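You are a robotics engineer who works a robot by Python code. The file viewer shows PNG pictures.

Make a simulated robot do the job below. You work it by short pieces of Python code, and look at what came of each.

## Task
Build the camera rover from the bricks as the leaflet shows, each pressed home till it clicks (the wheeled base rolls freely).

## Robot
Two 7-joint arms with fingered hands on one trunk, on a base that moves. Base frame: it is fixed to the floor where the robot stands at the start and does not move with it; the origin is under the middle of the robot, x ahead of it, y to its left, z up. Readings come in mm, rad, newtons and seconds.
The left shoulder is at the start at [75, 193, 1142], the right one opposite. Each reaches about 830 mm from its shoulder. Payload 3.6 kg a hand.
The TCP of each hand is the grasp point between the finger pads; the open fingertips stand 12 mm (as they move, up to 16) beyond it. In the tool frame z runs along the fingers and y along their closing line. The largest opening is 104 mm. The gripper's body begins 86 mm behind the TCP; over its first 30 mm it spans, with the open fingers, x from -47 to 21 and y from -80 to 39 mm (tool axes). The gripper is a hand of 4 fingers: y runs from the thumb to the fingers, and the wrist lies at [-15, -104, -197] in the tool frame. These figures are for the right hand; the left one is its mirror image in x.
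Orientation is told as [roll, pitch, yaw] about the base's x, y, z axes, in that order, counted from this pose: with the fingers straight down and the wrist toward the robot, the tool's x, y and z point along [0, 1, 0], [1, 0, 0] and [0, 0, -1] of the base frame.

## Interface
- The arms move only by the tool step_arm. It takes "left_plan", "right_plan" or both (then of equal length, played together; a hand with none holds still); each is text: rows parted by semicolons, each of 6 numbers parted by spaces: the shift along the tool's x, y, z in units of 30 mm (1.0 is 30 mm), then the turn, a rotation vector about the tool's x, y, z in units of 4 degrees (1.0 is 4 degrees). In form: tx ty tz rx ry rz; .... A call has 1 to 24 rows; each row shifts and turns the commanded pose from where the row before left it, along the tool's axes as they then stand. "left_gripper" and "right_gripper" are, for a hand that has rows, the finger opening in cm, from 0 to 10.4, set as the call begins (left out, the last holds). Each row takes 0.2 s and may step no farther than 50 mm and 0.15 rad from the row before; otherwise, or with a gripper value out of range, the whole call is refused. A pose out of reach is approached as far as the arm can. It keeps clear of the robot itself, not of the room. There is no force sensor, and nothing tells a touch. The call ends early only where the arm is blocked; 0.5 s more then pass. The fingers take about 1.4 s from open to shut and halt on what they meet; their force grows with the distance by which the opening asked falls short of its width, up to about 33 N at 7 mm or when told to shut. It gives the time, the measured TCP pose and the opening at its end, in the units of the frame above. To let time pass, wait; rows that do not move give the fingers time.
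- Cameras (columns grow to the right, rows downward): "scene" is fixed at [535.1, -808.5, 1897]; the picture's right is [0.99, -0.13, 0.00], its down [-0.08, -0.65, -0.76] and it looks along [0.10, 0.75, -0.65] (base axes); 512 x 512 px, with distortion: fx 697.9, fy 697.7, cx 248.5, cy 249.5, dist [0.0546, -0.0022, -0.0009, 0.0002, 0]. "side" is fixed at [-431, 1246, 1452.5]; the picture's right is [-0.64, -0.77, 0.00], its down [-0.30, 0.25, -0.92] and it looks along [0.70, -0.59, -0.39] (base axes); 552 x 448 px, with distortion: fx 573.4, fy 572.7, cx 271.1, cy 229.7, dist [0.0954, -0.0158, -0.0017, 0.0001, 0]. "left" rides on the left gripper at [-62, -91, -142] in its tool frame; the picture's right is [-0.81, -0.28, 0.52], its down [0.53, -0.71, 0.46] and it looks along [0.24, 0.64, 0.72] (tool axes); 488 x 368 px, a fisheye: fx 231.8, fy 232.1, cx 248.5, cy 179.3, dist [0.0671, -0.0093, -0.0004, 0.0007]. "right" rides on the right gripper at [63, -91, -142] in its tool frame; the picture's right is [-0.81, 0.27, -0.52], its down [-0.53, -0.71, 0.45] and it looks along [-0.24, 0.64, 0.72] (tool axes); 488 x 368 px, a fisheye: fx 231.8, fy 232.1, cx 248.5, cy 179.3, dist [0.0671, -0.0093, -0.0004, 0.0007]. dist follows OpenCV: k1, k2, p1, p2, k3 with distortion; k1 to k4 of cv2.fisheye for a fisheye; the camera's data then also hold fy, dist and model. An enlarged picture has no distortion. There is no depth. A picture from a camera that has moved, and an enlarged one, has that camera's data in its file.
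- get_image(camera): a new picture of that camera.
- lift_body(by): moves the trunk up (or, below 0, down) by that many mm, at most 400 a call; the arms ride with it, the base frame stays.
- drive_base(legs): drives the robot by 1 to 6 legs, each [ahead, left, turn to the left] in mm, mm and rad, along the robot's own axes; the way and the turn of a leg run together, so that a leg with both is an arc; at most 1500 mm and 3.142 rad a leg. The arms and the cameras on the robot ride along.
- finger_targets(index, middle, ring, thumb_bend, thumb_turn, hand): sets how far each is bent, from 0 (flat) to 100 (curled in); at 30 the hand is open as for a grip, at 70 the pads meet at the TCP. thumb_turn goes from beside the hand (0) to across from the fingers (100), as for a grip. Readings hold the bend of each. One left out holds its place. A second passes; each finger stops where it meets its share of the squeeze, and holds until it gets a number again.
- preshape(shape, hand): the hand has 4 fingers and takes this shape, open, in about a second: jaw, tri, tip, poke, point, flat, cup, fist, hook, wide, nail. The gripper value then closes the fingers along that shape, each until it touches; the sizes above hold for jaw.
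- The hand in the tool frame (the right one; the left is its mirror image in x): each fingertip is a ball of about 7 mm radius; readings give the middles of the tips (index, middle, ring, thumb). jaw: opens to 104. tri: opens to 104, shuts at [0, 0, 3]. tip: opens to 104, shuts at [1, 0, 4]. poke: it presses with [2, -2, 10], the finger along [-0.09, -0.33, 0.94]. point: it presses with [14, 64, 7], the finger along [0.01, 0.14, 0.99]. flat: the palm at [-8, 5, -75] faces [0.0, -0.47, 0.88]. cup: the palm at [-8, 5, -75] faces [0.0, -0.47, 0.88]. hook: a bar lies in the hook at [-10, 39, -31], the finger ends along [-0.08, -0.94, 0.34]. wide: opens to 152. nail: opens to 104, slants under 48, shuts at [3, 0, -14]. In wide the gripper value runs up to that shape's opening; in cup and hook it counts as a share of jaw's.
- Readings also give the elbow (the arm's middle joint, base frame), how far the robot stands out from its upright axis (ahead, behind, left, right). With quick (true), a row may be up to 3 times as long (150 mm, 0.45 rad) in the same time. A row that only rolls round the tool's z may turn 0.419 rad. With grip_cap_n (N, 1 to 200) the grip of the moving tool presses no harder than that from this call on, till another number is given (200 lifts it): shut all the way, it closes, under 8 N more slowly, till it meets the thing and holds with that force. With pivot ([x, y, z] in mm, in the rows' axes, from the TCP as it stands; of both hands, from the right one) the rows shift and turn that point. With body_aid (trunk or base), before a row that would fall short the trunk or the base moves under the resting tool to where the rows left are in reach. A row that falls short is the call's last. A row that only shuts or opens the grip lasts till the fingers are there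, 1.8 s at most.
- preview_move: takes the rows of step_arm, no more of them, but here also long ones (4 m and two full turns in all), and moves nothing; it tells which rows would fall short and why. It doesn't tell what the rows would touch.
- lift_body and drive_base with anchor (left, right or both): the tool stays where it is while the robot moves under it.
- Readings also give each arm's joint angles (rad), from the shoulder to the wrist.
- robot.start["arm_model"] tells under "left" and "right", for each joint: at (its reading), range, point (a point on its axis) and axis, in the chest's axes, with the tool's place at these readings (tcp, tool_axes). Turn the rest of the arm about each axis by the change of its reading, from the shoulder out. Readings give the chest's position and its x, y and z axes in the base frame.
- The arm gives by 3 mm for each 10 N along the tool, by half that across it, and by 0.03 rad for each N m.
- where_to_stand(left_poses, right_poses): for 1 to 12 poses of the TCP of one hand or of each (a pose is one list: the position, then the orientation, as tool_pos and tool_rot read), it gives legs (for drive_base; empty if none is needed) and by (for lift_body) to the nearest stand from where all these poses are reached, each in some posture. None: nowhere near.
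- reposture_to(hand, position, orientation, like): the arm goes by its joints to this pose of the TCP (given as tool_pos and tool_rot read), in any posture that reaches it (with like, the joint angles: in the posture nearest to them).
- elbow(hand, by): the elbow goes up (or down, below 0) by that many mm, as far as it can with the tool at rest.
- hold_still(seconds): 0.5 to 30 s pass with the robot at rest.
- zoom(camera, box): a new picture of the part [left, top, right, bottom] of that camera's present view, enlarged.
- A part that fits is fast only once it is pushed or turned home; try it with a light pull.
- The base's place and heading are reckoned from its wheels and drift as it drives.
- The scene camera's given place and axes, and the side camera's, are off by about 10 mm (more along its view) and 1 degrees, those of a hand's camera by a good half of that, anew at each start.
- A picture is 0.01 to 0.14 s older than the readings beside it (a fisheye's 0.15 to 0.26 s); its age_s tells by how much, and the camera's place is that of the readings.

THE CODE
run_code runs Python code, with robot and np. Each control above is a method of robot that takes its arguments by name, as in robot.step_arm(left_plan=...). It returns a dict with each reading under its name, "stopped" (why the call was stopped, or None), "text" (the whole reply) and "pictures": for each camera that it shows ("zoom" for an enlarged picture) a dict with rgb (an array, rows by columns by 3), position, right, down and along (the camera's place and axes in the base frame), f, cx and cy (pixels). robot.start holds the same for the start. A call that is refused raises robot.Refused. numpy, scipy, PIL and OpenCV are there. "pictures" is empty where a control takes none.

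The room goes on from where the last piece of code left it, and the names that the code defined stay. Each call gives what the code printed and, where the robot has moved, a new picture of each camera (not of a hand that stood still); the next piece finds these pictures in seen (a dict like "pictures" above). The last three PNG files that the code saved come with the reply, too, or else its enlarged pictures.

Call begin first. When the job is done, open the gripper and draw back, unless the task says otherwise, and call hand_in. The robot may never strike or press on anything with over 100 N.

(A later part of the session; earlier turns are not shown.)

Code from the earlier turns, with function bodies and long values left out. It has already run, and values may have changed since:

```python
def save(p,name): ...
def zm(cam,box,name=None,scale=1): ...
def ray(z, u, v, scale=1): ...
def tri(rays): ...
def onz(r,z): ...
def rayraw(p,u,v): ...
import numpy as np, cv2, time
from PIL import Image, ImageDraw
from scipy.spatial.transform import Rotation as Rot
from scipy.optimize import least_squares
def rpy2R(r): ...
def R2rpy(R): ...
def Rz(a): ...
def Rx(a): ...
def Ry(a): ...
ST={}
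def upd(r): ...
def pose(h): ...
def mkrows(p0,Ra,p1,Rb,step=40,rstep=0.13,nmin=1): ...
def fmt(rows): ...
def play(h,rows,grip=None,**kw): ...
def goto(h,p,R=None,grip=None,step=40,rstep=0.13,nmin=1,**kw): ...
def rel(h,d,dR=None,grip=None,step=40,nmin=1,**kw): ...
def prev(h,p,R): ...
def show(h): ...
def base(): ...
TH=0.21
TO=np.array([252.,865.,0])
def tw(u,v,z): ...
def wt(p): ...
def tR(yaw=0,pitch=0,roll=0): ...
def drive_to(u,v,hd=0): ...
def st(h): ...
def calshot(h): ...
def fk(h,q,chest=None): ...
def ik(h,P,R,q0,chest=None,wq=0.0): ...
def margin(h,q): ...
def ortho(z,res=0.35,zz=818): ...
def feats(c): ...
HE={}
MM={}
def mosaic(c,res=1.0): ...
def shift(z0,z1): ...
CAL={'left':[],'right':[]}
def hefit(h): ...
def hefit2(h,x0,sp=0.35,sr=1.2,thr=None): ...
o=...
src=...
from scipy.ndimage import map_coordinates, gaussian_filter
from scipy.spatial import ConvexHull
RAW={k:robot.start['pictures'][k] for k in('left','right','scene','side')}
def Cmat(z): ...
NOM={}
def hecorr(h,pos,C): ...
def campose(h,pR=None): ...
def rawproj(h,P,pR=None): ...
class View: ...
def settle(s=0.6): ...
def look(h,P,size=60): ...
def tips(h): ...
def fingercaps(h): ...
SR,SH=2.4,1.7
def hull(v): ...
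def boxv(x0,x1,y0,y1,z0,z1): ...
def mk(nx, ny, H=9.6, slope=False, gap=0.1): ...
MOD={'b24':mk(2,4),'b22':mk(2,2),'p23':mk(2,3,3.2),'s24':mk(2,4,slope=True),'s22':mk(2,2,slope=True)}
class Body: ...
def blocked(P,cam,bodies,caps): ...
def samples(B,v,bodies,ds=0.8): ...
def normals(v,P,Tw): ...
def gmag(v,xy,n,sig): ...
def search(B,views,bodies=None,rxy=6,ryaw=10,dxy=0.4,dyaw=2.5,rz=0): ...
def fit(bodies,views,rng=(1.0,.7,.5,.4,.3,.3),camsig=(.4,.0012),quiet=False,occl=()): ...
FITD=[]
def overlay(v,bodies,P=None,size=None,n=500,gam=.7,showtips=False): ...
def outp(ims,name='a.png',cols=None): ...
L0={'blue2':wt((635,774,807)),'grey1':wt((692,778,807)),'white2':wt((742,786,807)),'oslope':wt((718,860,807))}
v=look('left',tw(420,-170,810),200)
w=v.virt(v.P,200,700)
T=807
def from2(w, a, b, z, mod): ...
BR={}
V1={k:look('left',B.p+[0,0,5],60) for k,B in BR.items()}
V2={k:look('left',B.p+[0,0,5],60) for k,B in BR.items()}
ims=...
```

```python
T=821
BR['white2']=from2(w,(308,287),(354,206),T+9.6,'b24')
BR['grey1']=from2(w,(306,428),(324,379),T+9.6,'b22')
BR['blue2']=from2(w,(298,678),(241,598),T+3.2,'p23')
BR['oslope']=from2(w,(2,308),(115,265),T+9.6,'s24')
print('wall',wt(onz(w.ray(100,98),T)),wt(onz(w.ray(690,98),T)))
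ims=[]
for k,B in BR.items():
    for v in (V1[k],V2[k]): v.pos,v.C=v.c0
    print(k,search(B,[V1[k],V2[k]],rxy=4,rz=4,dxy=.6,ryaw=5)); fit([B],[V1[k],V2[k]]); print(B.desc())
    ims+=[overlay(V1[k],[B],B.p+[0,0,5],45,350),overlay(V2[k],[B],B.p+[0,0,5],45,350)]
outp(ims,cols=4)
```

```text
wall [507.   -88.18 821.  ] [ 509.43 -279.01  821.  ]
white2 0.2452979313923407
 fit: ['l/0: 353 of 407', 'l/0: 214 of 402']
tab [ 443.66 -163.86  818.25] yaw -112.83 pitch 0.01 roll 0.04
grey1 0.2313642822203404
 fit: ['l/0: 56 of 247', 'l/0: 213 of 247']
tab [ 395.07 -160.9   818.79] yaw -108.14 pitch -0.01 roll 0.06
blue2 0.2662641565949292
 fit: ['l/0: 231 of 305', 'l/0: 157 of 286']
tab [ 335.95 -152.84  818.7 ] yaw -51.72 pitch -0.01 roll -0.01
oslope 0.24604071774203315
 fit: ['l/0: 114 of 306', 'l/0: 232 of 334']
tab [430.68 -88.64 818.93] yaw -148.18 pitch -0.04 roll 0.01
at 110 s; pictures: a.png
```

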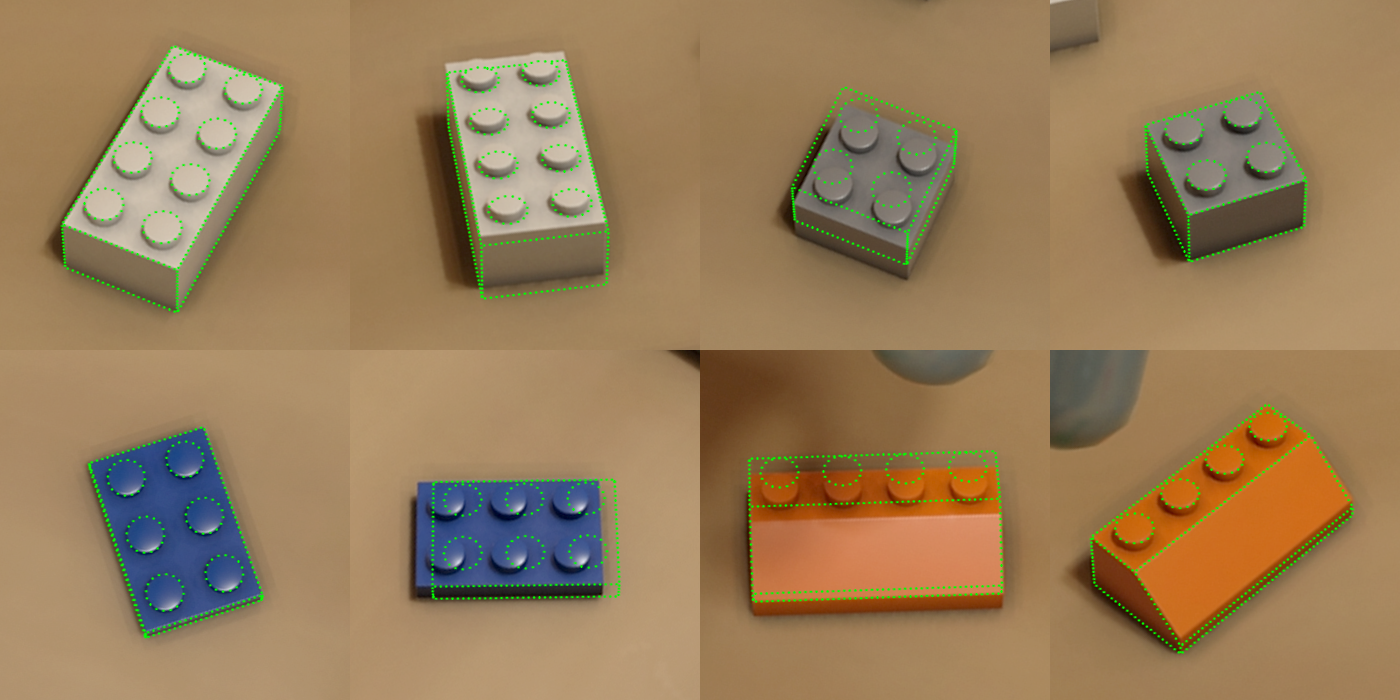

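```python
import copy
T=819
def clone(B,sig=None):
    c=Body(B.parts,B.p,B.R,B.sig if sig is None else sig); return c
def solo(B,v,z=None,rxy=4,ryaw=5,quiet=True,zs=0.001):
    c=clone(B,(20,20,zs,.002,.002,.3))
    if z is not None: c.p[2]=z
    if hasattr(v,'c0'): v.pos,v.C=v.c0
    search(c,[v],rxy=rxy,ryaw=ryaw); fit([c],[v],quiet=quiet); return c
for k,B in BR.items():
    a=solo(B,V1[k],T);b=solo(B,V2[k],T); a2=solo(a,V1[k],T,.4,0,zs=20); b2=solo(b,V2[k],T,.4,0,zs=20)
    print(k,wt(a.p),wt(b.p)-wt(a.p),a2.p[2].round(1),b2.p[2].round(1),a.desc()[-32:],b.desc()[-32:])
print(wt(V1['grey1'].pos),wt(V2['grey1'].pos)); base(); st('left')
```

```text
white2 [ 442.7  -164.39  819.  ] [2.38 0.74 0.  ] 818.2 819.7 yaw -112.79 pitch 0.04 roll 0.02 aw -112.75 pitch -0.00 roll 0.08
grey1 [ 392.73 -161.39  819.  ] [2.09 0.78 0.  ] 818.1 818.4 aw -108.27 pitch -0.03 roll 0.06 aw -108.20 pitch -0.02 roll 0.08
blue2 [ 335.81 -152.65  819.  ] [1.78 0.89 0.  ] 818.0 819.1 aw -51.77 pitch -0.01 roll -0.01 yaw -51.77 pitch 0.00 roll -0.01
oslope [428.39 -89.8  819.  ] [2.37 1.05 0.  ] 818.1 818.1 aw -148.19 pitch -0.05 roll 0.01 aw -148.06 pitch -0.05 roll 0.01
[ 283.53 -171.74 1040.44] [ 254.4   -46.28 1043.75]
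base [62.5, 579.4, 0.215] chest [121.7, 590.7, 1154.3] travel [-375.0, 161.0] out [667.0, 265.0, 482.0, 573.0]
left tab [368.82 -50.29 901.4 ] ypr [-34.84  -0.11  -0.23] open 40.7 elb [  59.51  168.39 1184.7 ] q [-0.812, 2.311, 1.065, 1.555, 1.702, -0.602, 0.07]
at 110 s; pictures: none, as the robot has not moved
```

```python
T=818.5
ims=[]
for h in('left','right'):
    p,R=pose(h); v=look(h,p+R@[0,0,0],90); ims.append(overlay(v,[],n=600,showtips=True)); print(ST[h+'_fingertips'])
outp(ims)
```

```text
[[0.4, 27.1, 3.2], [9.7, -3.6, -46.6], [24.7, -6.7, -55.2], [0.2, -27.8, 3.3]]
[[0.2, 26.8, 3.6], [-9.0, -3.9, -47.9], [-24.6, -7.2, -55.8], [0.0, -28.1, 3.2]]
at 110 s; pictures: a.png
```

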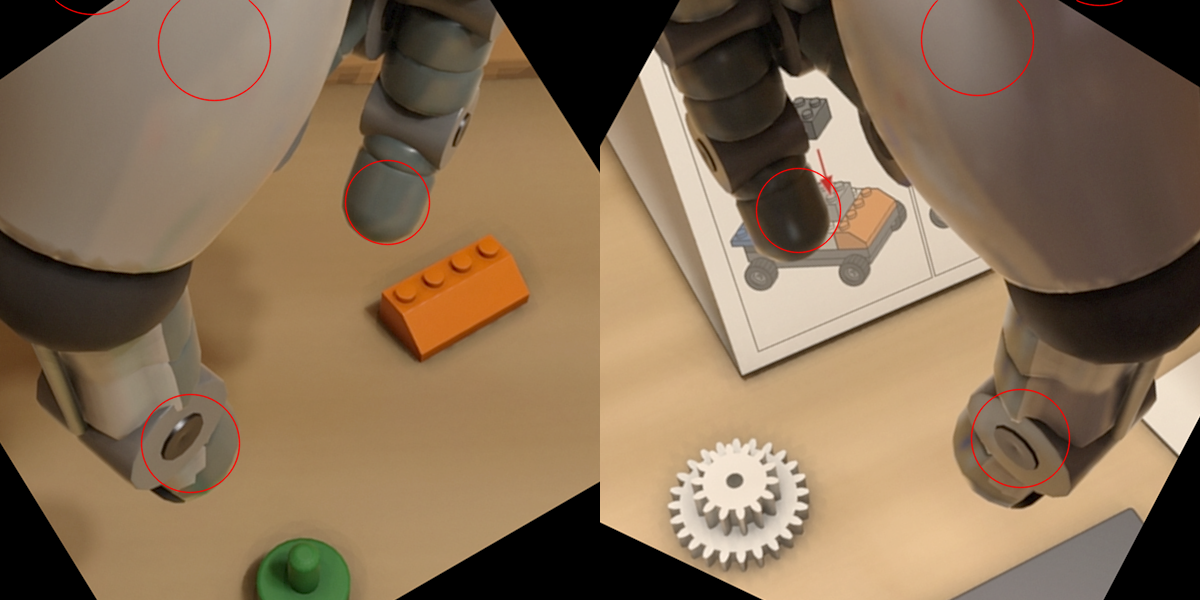

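```python
def zview(h,z):
    pos,C=hecorr(h,np.array(z['position'],float),Cmat(z)); return View(z['rgb'],pos,C,z['f'],z['cx'],z['cy'],h)
def topmap(views,u0,u1,v0,v1,res,zz=None,grid=50):
    vs=np.arange(v1,v0,-res); us=np.arange(u1,u0,-res); V,U=np.meshgrid(vs,us)
    W=np.stack([U,V,np.full_like(U,T if zz is None else zz)],-1)@Rz(TH).T+TO; out=np.zeros(U.shape+(3,),np.uint8)
    for v in views:
        P=(W-v.pos)@v.C
        mx=np.where(P[...,2]>1,P[...,0]/P[...,2]*v.f+v.cx,-99).astype(np.float32); my=(P[...,1]/P[...,2]*v.f+v.cy).astype(np.float32)
        im=cv2.remap(v.rgb,mx,my,cv2.INTER_CUBIC); m=(mx>2)&(my>2)&(mx<v.rgb.shape[1]-3)&(my<v.rgb.shape[0]-3); out[m]=im[m]
    o=out.copy()
    for u in range(int(np.ceil(u0/grid)*grid),int(u1),grid): y=int((u1-u)/res); cv2.line(o,(0,y),(o.shape[1],y),(255,255,255),1); cv2.putText(out,str(u),(2,y-2),0,.4,(0,255,255),1)
    for v in range(int(np.ceil(v0/grid)*grid),int(v1),grid): x=int((v1-v)/res); cv2.line(o,(x,0),(x,o.shape[0]),(255,255,255),1); cv2.putText(out,str(v),(x+2,12),0,.4,(0,255,255),1)
    return cv2.addWeighted(out,.8,o,.2,0)
goto('left',tw(230,20,1000),tR(-10))
goto('right',tw(250,-450,1020),tR(0)); settle(); st('right')
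vs=[zview('right',zm('right',b)) for b in ([0,30,150,200],[0,180,160,340],[130,200,290,360],[130,50,290,210])]
outp([topmap(vs,-20,560,-720,30,0.7)])
vA=look('right',tw(400,-600,950),450); wA=vA.virt(vA.P,450,600); outp([wA.rgb],'b.png')
```

```text
right tab [ 251.51 -447.15 1020.2 ] ypr [-0.06  0.06  0.23] open 39.4 elb [  -5.33 -699.46 1152.7 ] q [2.086, 1.114, -1.302, 2.201, -1.986, 1.475, -2.068]
at 113 s; pictures: scene, right, left, side, a.png, b.png
```

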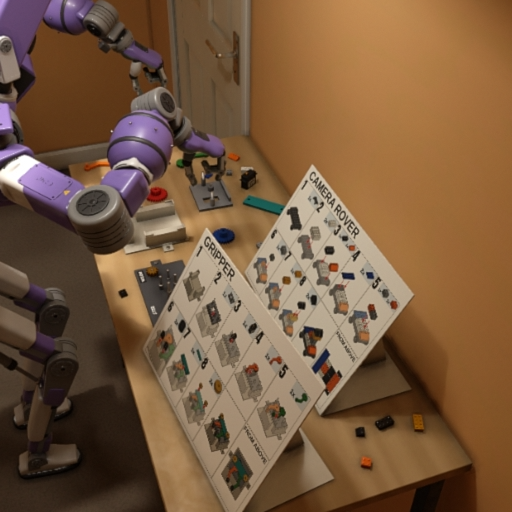

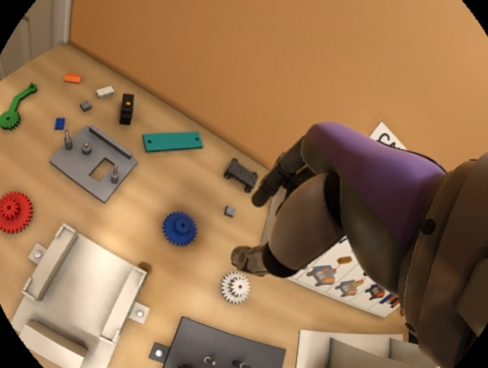

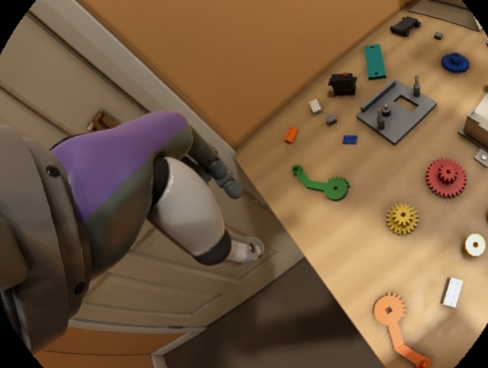

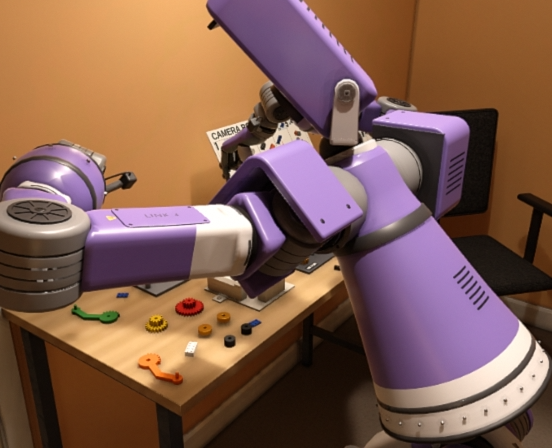

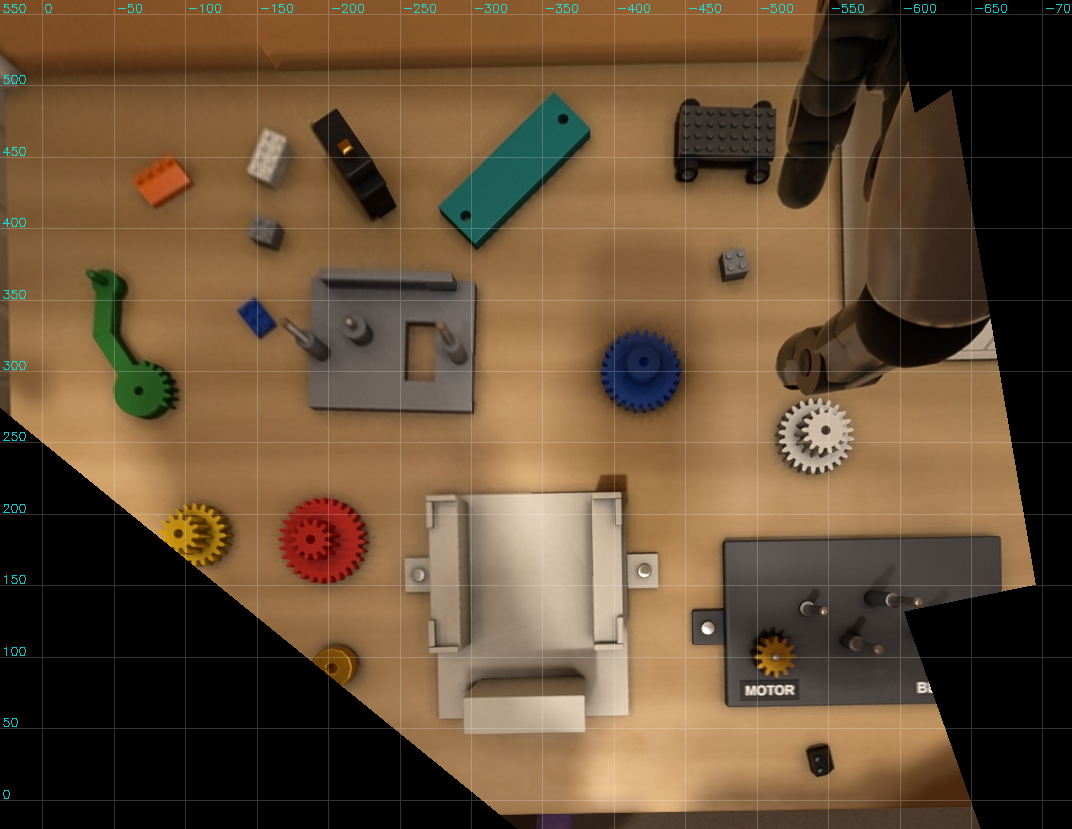

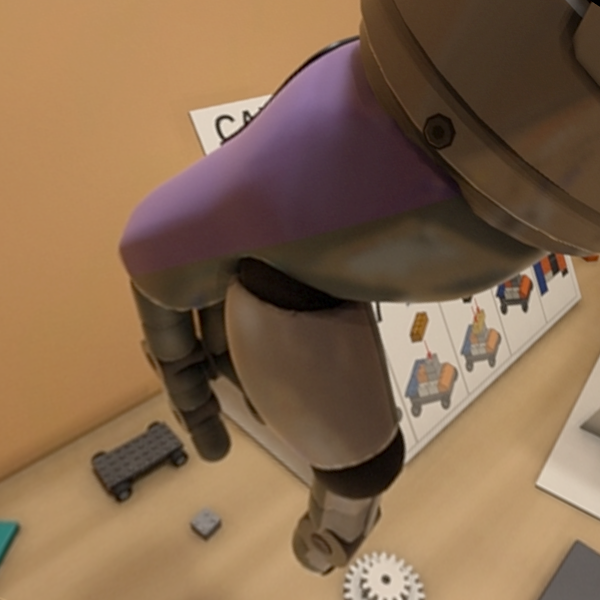

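```python
print(prev('right',tw(452,-476,830),tR(0,-10)))
goto('right',tw(370,-450,940),tR(0,-10)); settle(); st('right')
vb1=look('right',tw(452,-476,830),100)
goto('right',tw(430,-470,885),tR(0,-10),grip=46); settle(); st('right')
vb2=look('right',tw(452,-476,830),100)
wb1=vb1.virt(vb1.P,100,650,.55);wb2=vb2.virt(vb2.P,100,650,.55); outp([wb1.rgb,wb2.rgb])
```

```text
every row is in reach
right fingertips at the last pose, as now bent (base frame): [[820.0, 497.0, 830.0], [784.0, 480.0, 875.0], [783.0, 463.0, 882.0], [767.0, 485.0, 822.0]]
right tab [ 370.35 -451.83  941.1 ] ypr [-0.11 -9.85 -0.17] open 39.4 elb [  32.68 -674.63 1105.3 ] q [1.881, 0.969, -1.386, 1.874, -2.367, 1.136, -2.101]
right tab [ 430.06 -470.08  882.9 ] ypr [  0.11 -10.08  -0.46] open 44.6 elb [  56.52 -651.09 1086.3 ] q [1.852, 0.852, -1.463, 1.555, -2.379, 0.918, -2.189]
at 117 s; pictures: scene, right, side, a.png
```

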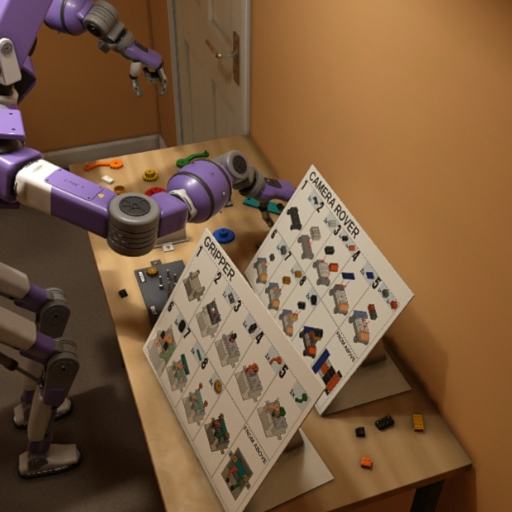

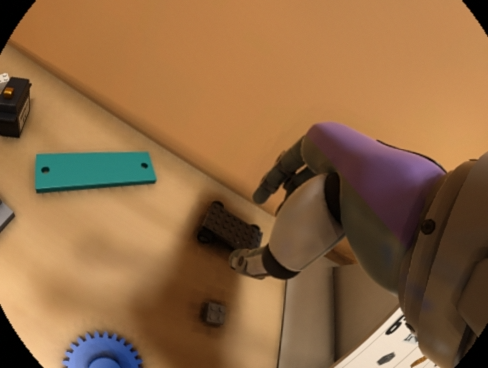

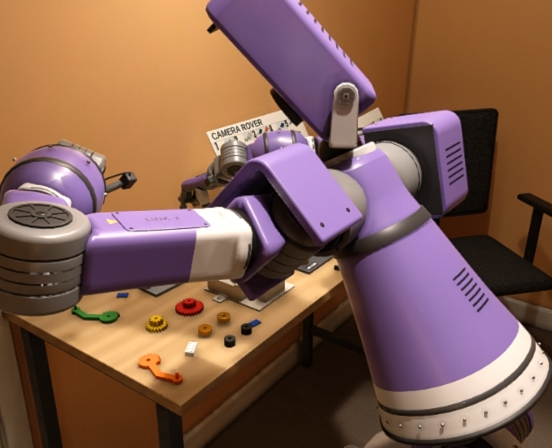

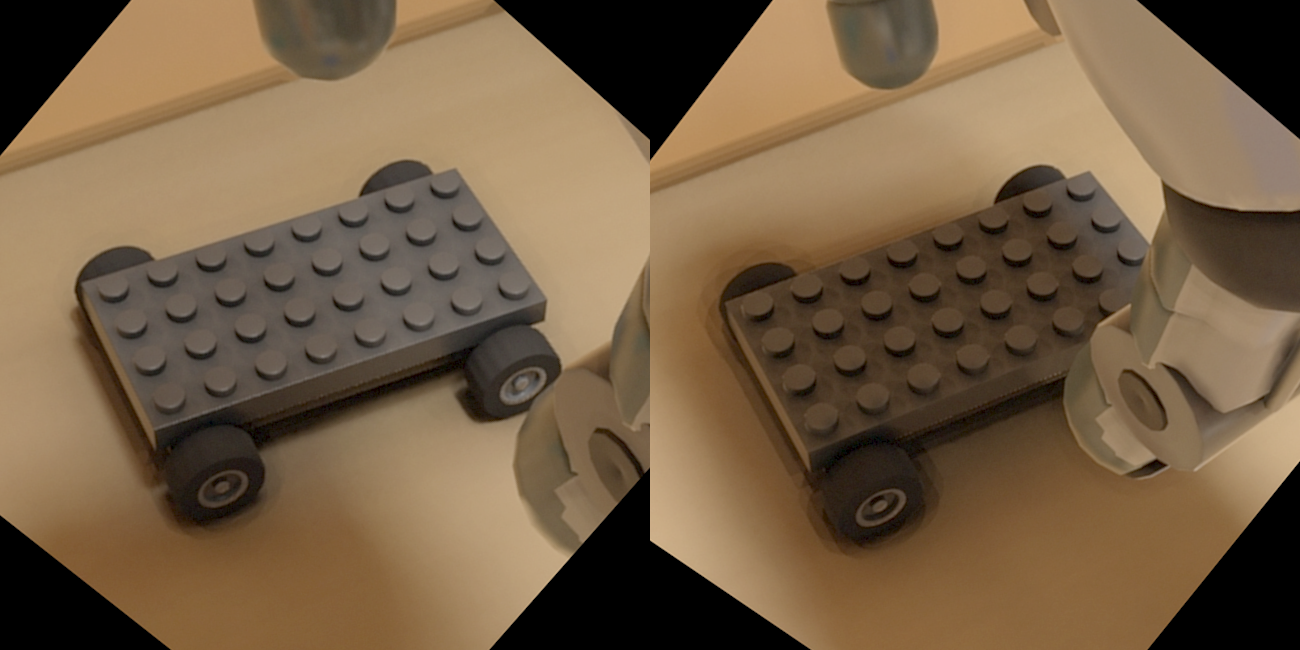

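```python
def mkbase(th=4.8):
    E,ed=hull(boxv(-31.9,31.9,-15.9,15.9,-th,0))
    ed=[e for e in ed if e[0][2]==0 and e[1][2]==0]
    return dict(hulls=[E],edges=ed,studs=np.array([(8*i-28,8*j-12,0) for i in range(8) for j in range(4)],float))
MOD['base']=mkbase()
def pnp(w,pix,pts,B):
    def f(x): return (w.proj(x[:3]+np.array(pts,float)@(Rz(x[3])@B.R).T)-np.array(pix)).ravel()
    s=least_squares(f,np.r_[B.p,0.]); B.p=s.x[:3]; B.R=Rz(s.x[3])@B.R; return abs(s.fun).max()
RV=Body('base',tw(452,-476,832),Rz(TH-np.pi/2),sig=(20,20,20,.003,.003,.3))
print(pnp(wb1,[(83,284),(457,169),(547,299),(156,431)],[(-32,16,0),(32,16,0),(32,-16,0),(-32,-16,0)],RV))
fit([RV],[vb1]); print(RV.desc())
R2=solo(RV,vb2,zs=20,quiet=False,rxy=3); print(R2.desc())
def onplane(w,px,B,ax,val):
    p,d=w.ray(*px); q=B.R.T@(p-B.p); e=B.R.T@d; return q+e*(val-q[ax])/e[ax]
print('deck low',onplane(wb1,(545,319),RV,1,-16),onplane(wb1,(158,450),RV,1,-16))
for y in(-21,-22,-23,-24): print(y,onplane(wb1,(222,487),RV,1,y),onplane(wb1,(522,382),RV,1,y),onplane(wb1,(212,520),RV,1,y))
outp([overlay(vb1,[RV],n=500,gam=.55),overlay(vb2,[R2],n=500,gam=.55)])
```

```text
1.339544197402347
 fit: ['r/0: 869 of 1032']
tab [ 454.22 -475.15  835.76] yaw -91.58 pitch -0.01 roll 0.10
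 fit: ['r/0: 854 of 1022']
tab [ 453.85 -474.45  834.71] yaw -91.67 pitch -0.00 roll 0.10
deck low [ 31.76 -16.    -4.26] [-31.57 -16.    -4.61]
-21 [-23.83 -21.   -11.44] [ 25.74 -21.   -10.92] [-25.71 -21.   -18.47]
-22 [-24.18 -22.   -10.09] [ 25.11 -22.    -9.57] [-26.05 -22.   -17.08]
-23 [-24.53 -23.    -8.73] [ 24.49 -23.    -8.22] [-26.39 -23.   -15.68]
-24 [-24.88 -24.    -7.37] [ 23.86 -24.    -6.86] [-26.72 -24.   -14.28]
at 117 s; pictures: a.png
```

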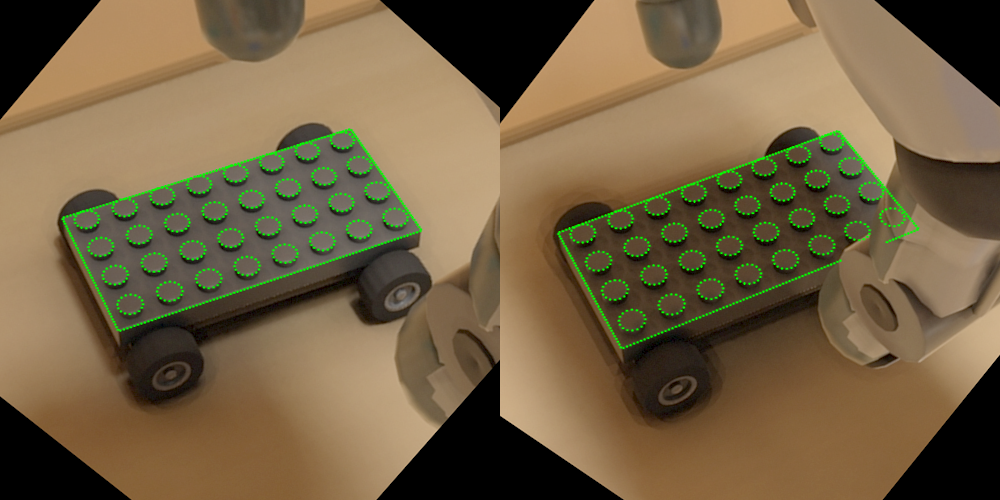

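```python
src=r'''
DELTA={'right':np.array([2.4,.4,.8]),'left':np.zeros(3)}
def tcp_for(h,M,R,mid=(0,0,3.4)): return np.array(M,float)-R@(np.array(mid)+DELTA[h])
def fine(h,P,R,tol=.45,rtol=.004,n=3,step=25,**kw):
    for i in range(n):
        goto(h,P,R,step=step,**kw); settle(.5); kw.pop('grip',None)
        p,r=pose(h); e=np.linalg.norm(p-P); a=np.linalg.norm(Rot.from_matrix(r@R.T).as_rotvec())
        if ST['last']['stopped'] or (e<tol and a<rtol): break
    return Rz(-TH)@(p-P),round(a,4),i+1
def yawof(B): return np.degrees(np.arctan2(B.R[1,0],B.R[0,0])-TH)
_fc=fingercaps
def fingercaps(h):
    d=pose(h)[1]@DELTA[h]; return [(a+d,b+d,r) for a,b,r in _fc(h)]
'''
open('lib5.py','w').write(src); exec(src)
RV=R2
Rg=tR(yawof(RV)+90)
print(fine('right',tcp_for('right',RV.p+[0,0,14],Rg),Rg)); st('right')
v=look('right',RV.p,100); RV=solo(RV,v,zs=20,quiet=False,rxy=3); print(RV.desc())
outp([overlay(v,[RV],n=500,gam=.55,showtips=True)])
```

```text
(array([-0.7 ,  0.2 ,  0.99]), np.float64(0.0073), 3)
right tab [ 452.69 -476.64  853.9 ] ypr [-1.95  0.29 -0.11] open 44.6 elb [  89.29 -607.66 1083.3 ] q [1.876, 0.689, -1.48, 1.218, -2.122, 0.944, -2.423]
 fit: ['r/0: 684 of 1004']
tab [ 453.01 -474.39  834.92] yaw -91.69 pitch -0.01 roll 0.09
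at 120 s; pictures: scene, right, side, a.png
```

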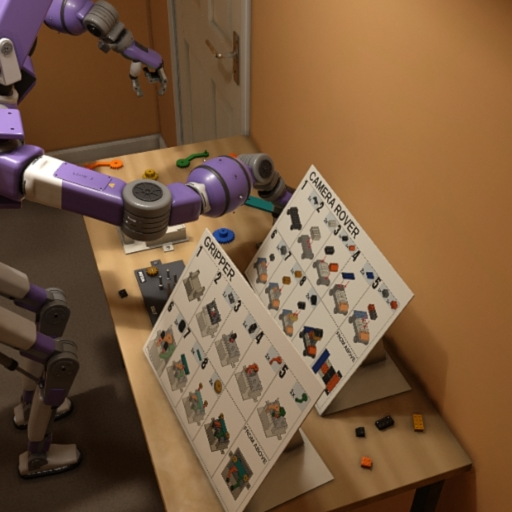

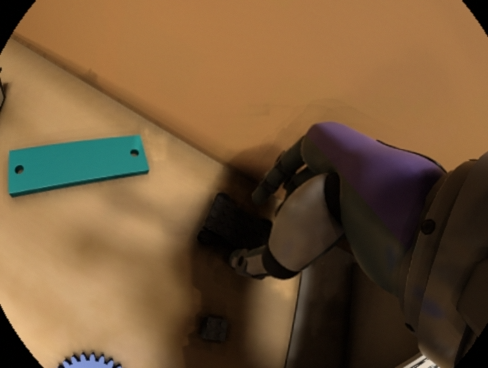

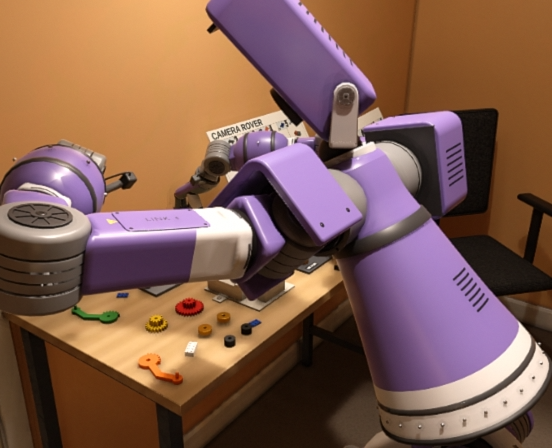

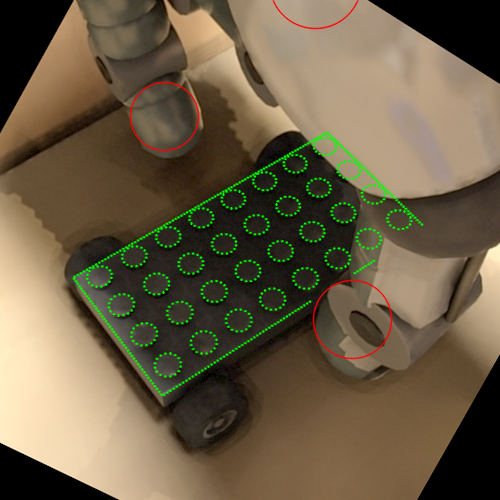

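```python
print(ST['right_fingertips'],ST['right_bend'])
p,R=pose('right'); v=look('right',p+R@[0,-5,3],70)
outp([overlay(v,[],n=700,gam=.6,showtips=True)])
```

```text
[[0.2, 29.4, 4.3], [-9.0, -3.9, -47.9], [-24.6, -7.2, -55.8], [0.1, -30.0, 4.0]] [52.0, 93.0, 95.0, 54.0, 100.0]
at 120 s; pictures: a.png
```

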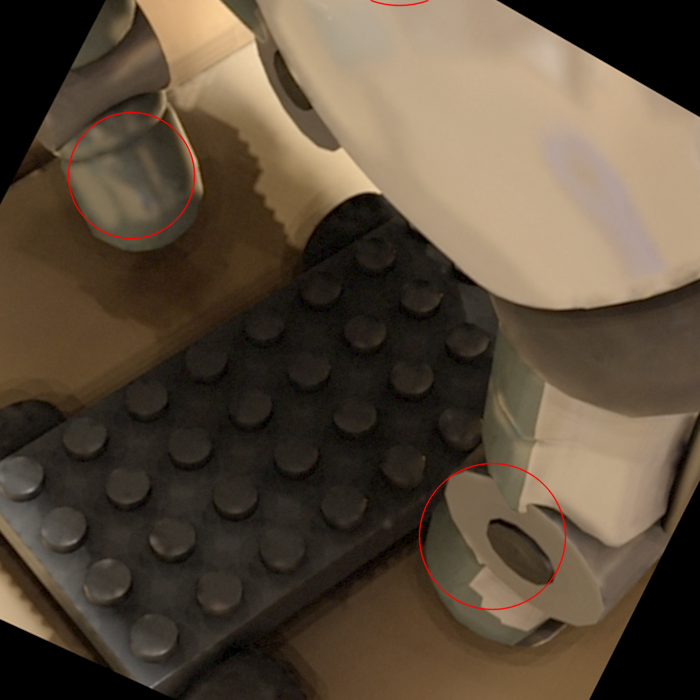

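```python
pos,C=campose('right'); print(v.pos-pos,np.abs(v.C-C).max(),NOM['right'][0])
print(fine('right',tcp_for('right',RV.p+[0,0,-2.5],Rg),Rg,n=1,step=6)); st('right')
v=look('right',RV.p,90); R2=solo(RV,v,zs=20,quiet=False,rxy=3); print(R2.desc(),ST['right_fingertips'])
outp([overlay(v,[R2],n=600,gam=.55,showtips=True)])
```

```text
[ 0.07  0.44 -0.29] 0.0020732993973734126 [  64.29  -91.06 -140.47]
(array([-0.19,  0.52, -2.52]), np.float64(0.0082), 1)
right tab [ 452.36 -476.26  834.1 ] ypr [-1.43 -0.29 -0.29] open 44.6 elb [  86.44 -608.08 1078.6 ] q [1.847, 0.682, -1.487, 1.203, -2.147, 0.902, -2.417]
 fit: ['r/0: 591 of 1034']
tab [ 454.7 -475.7  834.9] yaw -91.65 pitch -0.01 roll 0.09 [[0.2, 29.4, 4.3], [-9.0, -3.9, -47.9], [-24.6, -7.2, -55.8], [0.1, -30.0, 4.0]]
at 121 s; pictures: scene, right, side, a.png
```

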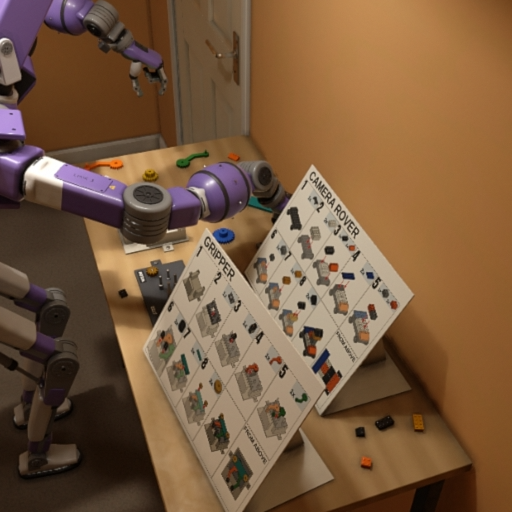

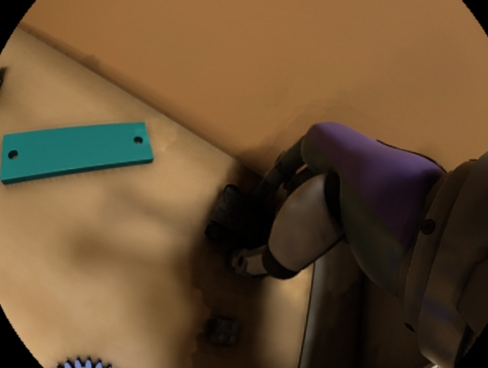

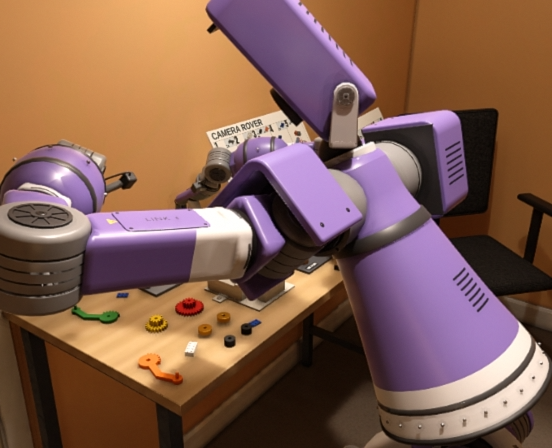

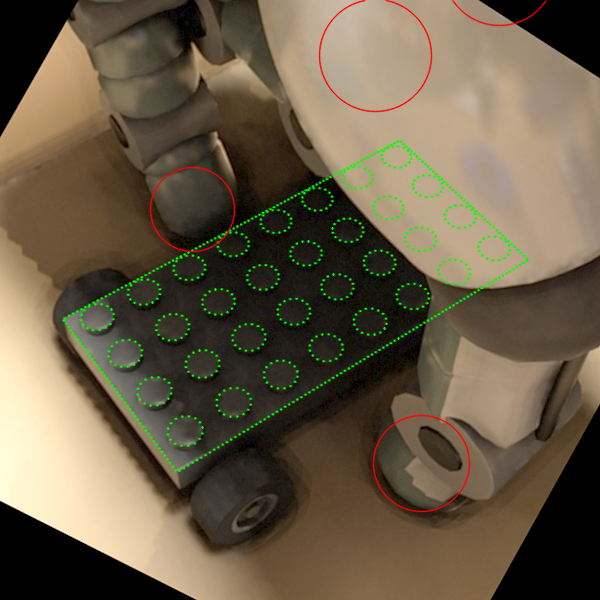

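```python
for h in('left','right'):
    cs=CAL[h]; o=np.array([c['pose'][1].T@(c['z'][0]['position']-c['pose'][0]) for c in cs]); rr=Rot.from_matrix([c['pose'][1].T@Cmat(c['z'][0]) for c in cs])
    print(h,o.mean(0),o.std(0),(rr*rr.mean().inv()).as_rotvec().std(0)*1000)
    NOM[h]=(np.array([62.6 if h=='right' else -62.3,-91,-142.]),rr.mean().as_matrix())
def rawstep(h,d,**kw):
    R=pose(h)[1]; return play(h,[np.r_[R.T@(Rz(TH)@np.array(d,float))/30,0,0,0]],**kw)
v0=look('right',RV.p,90); B0=solo(R2,v0,zs=20,rxy=1.5,ryaw=0); p00=pose('right')[0]; cum=np.zeros(3)
for d in [(0,0,1.5),(0,0,0),(0,1,0),(0,.4,0),(0,-.4,0),(0,-1,0),(1,0,0),(.4,0,0),(-.4,0,0),(-1,0,0),(0,0,1),(0,0,-1)]:
    rawstep('right',d); settle(); cum+=d
    v=look('right',RV.p,90); pp=v.pos.copy(); v.pos,v.C=v0.pos,v0.C
    B=clone(B0,(20,20,20,.002,.002,.3)); B.p=B.p-Rz(TH)@cum; search(B,[v],rxy=1.5,ryaw=0); fit([B],[v],quiet=True)
    print(cum,'seen',wt(B0.p)-wt(B.p),'read',wt(pose('right')[0])-wt(p00),'cam',wt(pp)-wt(v0.pos),round(yawof(B)-yawof(B0),2))
save(np.zeros((8,8,3),np.uint8),'a.png')
```

```text
left [ -62.88  -91.1  -142.86] [0.69 0.9  0.75] [0.96 1.39 1.54]
right [  64.3   -90.17 -141.25] [0.47 0.79 1.21] [1.27 0.84 1.09]
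[0.  0.  1.5] seen [ 0.1  -0.11  1.32] read [ 1.47 -0.31  1.8 ] cam [-0.71  0.97  0.7 ] -0.01
[0.  0.  1.5] seen [ 0.01 -0.06  1.25] read [ 1.49 -0.21  1.7 ] cam [-0.69  1.07  0.6 ] -0.06
[0.  1.  1.5] seen [0.56 1.01 1.14] read [1.42 1.85 2.1 ] cam [0.37 2.18 0.59] -0.04
[0.  1.4 1.5] seen [0.57 0.87 1.04] read [1.39 1.75 2.1 ] cam [0.33 1.98 0.59] -0.1
[0.  1.  1.5] seen [0.47 0.93 1.18] read [1.39 1.75 2.1 ] cam [0.35 2.08 0.59] -0.03
[ 0.  -0.   1.5] seen [-0.06 -0.08  1.29] read [ 1.34 -0.9   2.2 ] cam [-0.46  0.72  0.19] -0.05
[ 1.  -0.   1.5] seen [1.33 0.63 1.31] read [1.31 0.85 3.3 ] cam [0.99 1.74 0.69] -0.04
[ 1.4 -0.   1.5] seen [1.25 0.49 1.25] read [1.28 0.75 3.2 ] cam [0.95 1.54 0.59] 0.01
[ 1.  -0.   1.5] seen [1.29 0.54 1.21] read [1.28 0.75 3.3 ] cam [0.97 1.64 0.69] 0.07
[-0.  -0.   1.5] seen [0.47 0.78 0.94] read [ 0.22 -0.87  1.4 ] cam [-0.36  2.14  0.49] 0.02
[-0.  -0.   2.5] seen [ 0.04 -0.2   2.16] read [-0.34  0.79  3.6 ] cam [0.22 0.06 0.99] -0.01
[-0.  -0.   1.5] seen [ 0.04 -0.06  2.11] read [-0.3   0.98  3.5 ] cam [0.24 0.16 0.99] -0.03
at 133 s; pictures: scene, side, a.png
```

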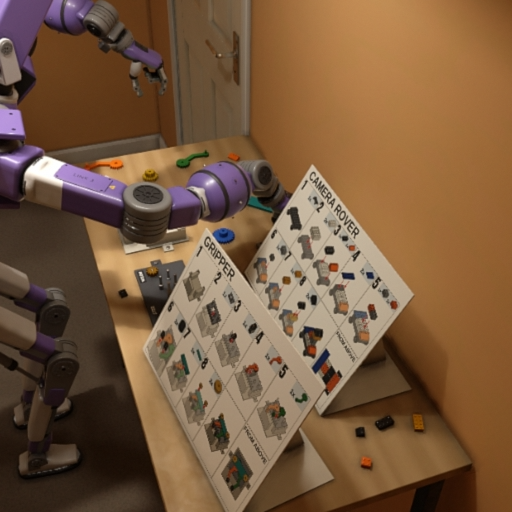

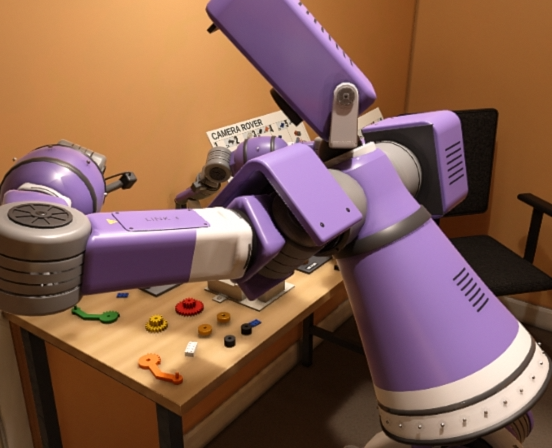

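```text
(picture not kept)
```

```python
NOM['right']=(np.array([64.3,-90.2,-141.3]),NOM['right'][1]); NOM['left']=(np.array([-62.9,-91.1,-142.9]),NOM['left'][1])
src=r'''
_look=look
def look(h,P,size=60):
    v=_look(h,P,size)
    if h in NOM: v.picpos=v.pos; v.pos,v.C=campose(h)
    return v
_fc2=_fc
def fingercaps(h):
    p,R=pose(h); d=R@DELTA[h]; out=[(a+d,b+d,r) for a,b,r in _fc2(h)]
    t=np.array(ST[h+'_fingertips'][3],float); sx=1 if h=='right' else -1
    a=p+R@np.array([0,t[1]*.45-30,-60.]); b=p+R@np.array([0,t[1]*.2-38,-95.])
    return out+[(a+d,b+d,19.),(a+d,b+d,19.)]
'''
open('lib6.py','w').write(src); exec(src)
DELTA={'right':np.zeros(3),'left':np.zeros(3)}
ims=[];WW={}
for h in('left','right'):
    p,R=pose(h); v=look(h,p+R@[0,-3,3],75); WW[h]=v.virt(v.P,75,600); ims.append(overlay(v,[],n=600,gam=.6,showtips=True)); print(WW[h].proj(tips(h)[[0,3]]))
outp(ims)
```

```text
[[422.16 154.7 ]
 [178.32 438.59]]
[[152.02 155.91]
 [440.77 450.62]]
at 133 s; pictures: a.png
```

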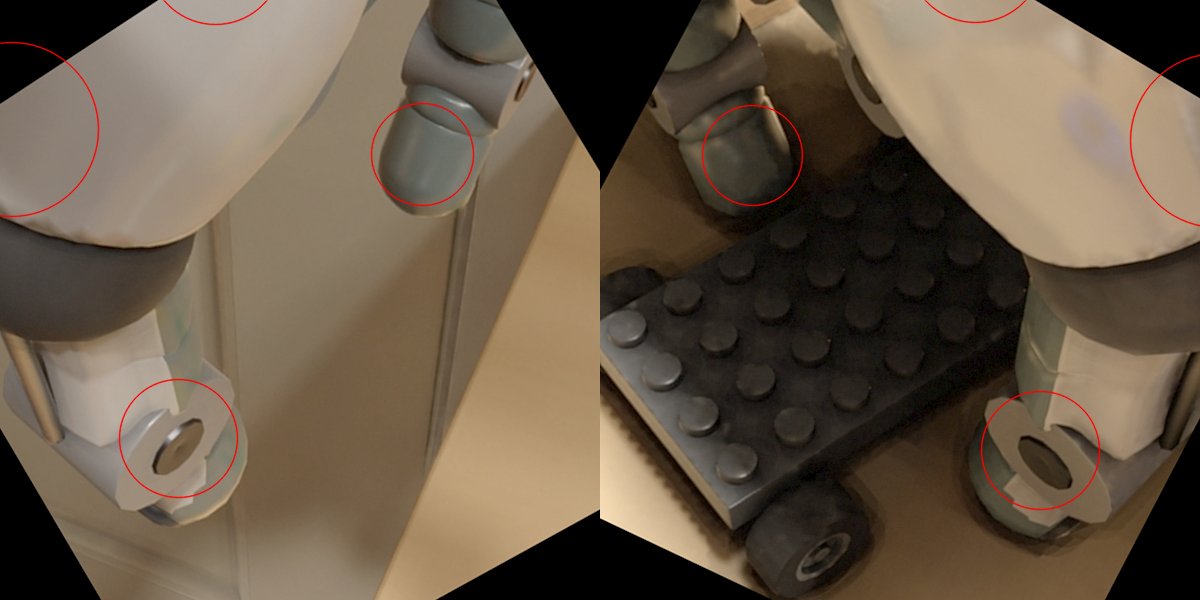

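```python
DELTA={'right':np.array([2.,-.1,1.]),'left':np.array([-1.7,-.4,1.])}
def intool(h,B):
    p,R=pose(h); return R.T@(B.p-p)-DELTA[h]
v=look('right',RV.p,90); RV=solo(R2,v,zs=20,quiet=False,rxy=3); print(RV.desc(),'tool',intool('right',RV))
r=play('right',[np.zeros(6)],grip=0,grip_cap_n=12); settle()
print(ST['right_opening'],ST['right_fingertips'])
v=look('right',RV.p,90); RV=solo(RV,v,zs=20,quiet=False,rxy=4); print(RV.desc(),'tool',intool('right',RV))
outp([overlay(v,[RV],n=600,gam=.55,showtips=True)])
```

```text
fit: ['r/0: 586 of 764']
tab [ 452.85 -473.52  835.29] yaw -91.59 pitch -0.01 roll 0.11 tool [-0.21  0.84  1.3 ]
27.3 [[0.3, 18.6, 4.0], [-8.1, -4.3, -56.6], [-25.0, -5.3, -65.1], [0.0, -21.9, 2.3]]
 fit: ['r/0: 502 of 677']
tab [ 451.53 -473.61  835.47] yaw -91.24 pitch -0.02 roll 0.10 tool [-0.24 -0.46  1.01]
at 135 s; pictures: scene, right, side, a.png
```

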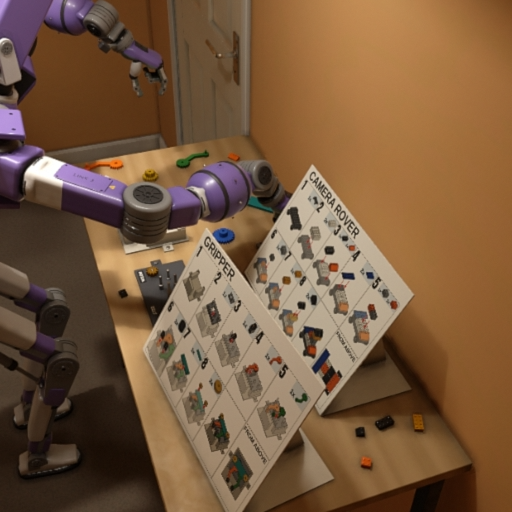

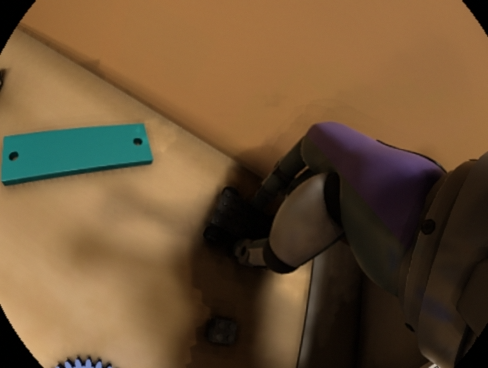

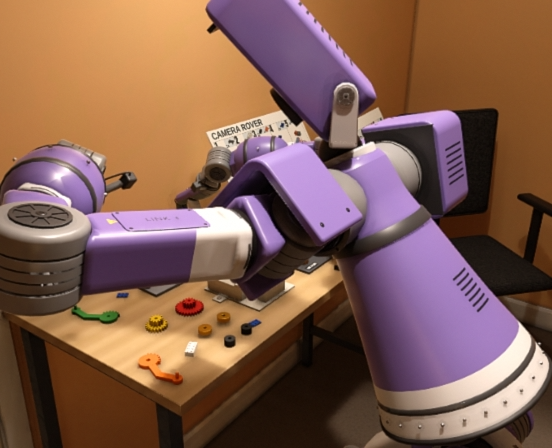

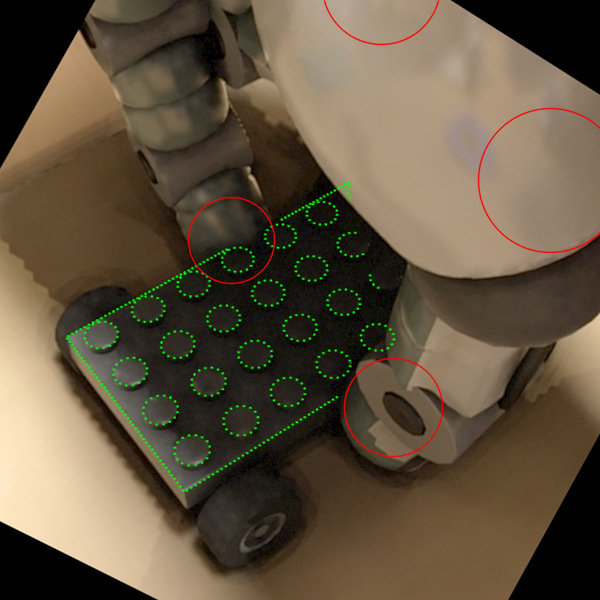

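```python
def held(h,B,v=None,size=70,quiet=False,rxy=2.5,ryaw=5):
    # B.rel = pose in the tool frame; refit from the hand's camera
    p,R=pose(h); B.p=p+R@B.rel[0]; B.R=R@B.rel[1]; B.sig=np.array([5,5,5,.15,.15,.15])
    v=v or look(h,B.p,size); search(B,[v],rxy=rxy,ryaw=ryaw); fit([B],[v],quiet=quiet); fit([B],[v],rng=(.5,.4,.3),quiet=True); attach(h,B); return v
def attach(h,B):
    p,R=pose(h); B.rel=(R.T@(B.p-p),R.T@B.R)
attach('right',RV)
rel('right',[0,0,12],step=5); settle()
v=held('right',RV,size=90); print(RV.desc(),'tool',intool('right',RV),ST['right_opening'])
outp([overlay(v,[RV],n=500,gam=.55)])
```

```text
fit: ['r/0: 495 of 678']
tab [ 451.64 -474.64  846.74] yaw -91.40 pitch -0.06 roll -0.21 tool [-0.19 -0.63  0.84] 27.3
at 137 s; pictures: scene, right, side, a.png
```

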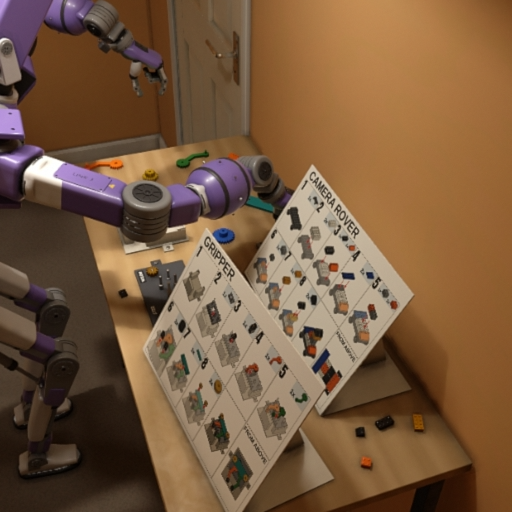

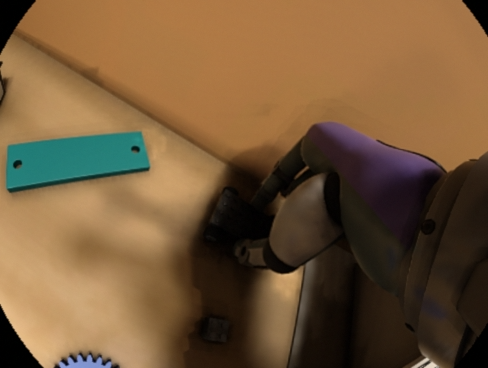

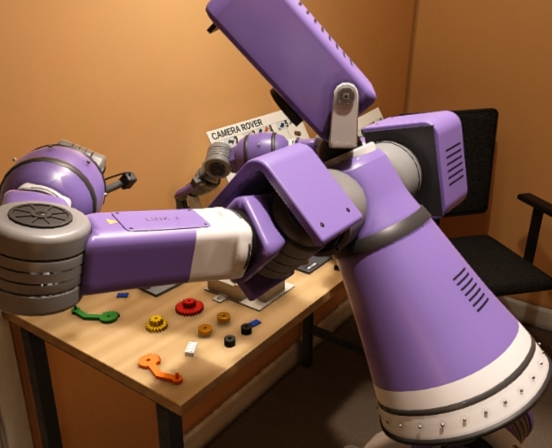

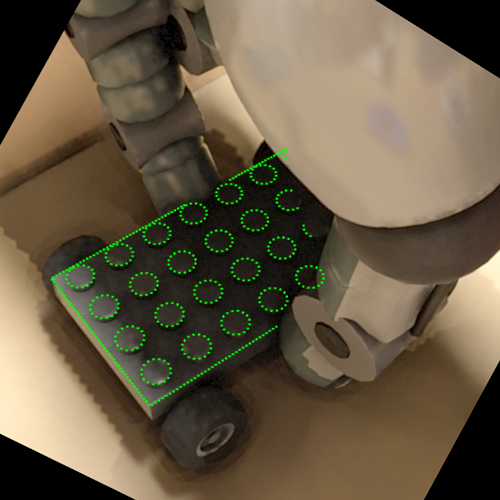

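```python
def tool_for(B,p,R):
    Rt=R@B.rel[1].T; return np.array(p,float)-Rt@B.rel[0],Rt
rel('right',Rz(TH)@np.array([-8,5,35.]),step=12)
P,R=tool_for(RV,tw(370,-380,880),Rz(TH-np.pi/2)); goto('right',P,R,step=20)
P,R=tool_for(RV,tw(370,-380,T+16+5),Rz(TH-np.pi/2)); goto('right',P,R,step=12); settle(); st('right')
v=held('right',RV,size=90); print(RV.desc(),'tool',intool('right',RV),ST['right_opening'])
outp([overlay(v,[RV],n=500,gam=.55)])
```

```text
right tab [ 369.43 -379.86  840.7 ] ypr [-0.11 -0.52 -0.23] open 27.3 elb [  76.26 -614.6  1073.5 ] q [1.824, 0.717, -1.515, 1.682, -2.382, 1.14, -2.005]
 fit: ['r/0: 544 of 679']
tab [ 368.99 -378.15  838.47] yaw -90.05 pitch 0.25 roll -0.05 tool [-0.29 -0.36  1.22] 27.3
at 142 s; pictures: scene, right, side, a.png
```

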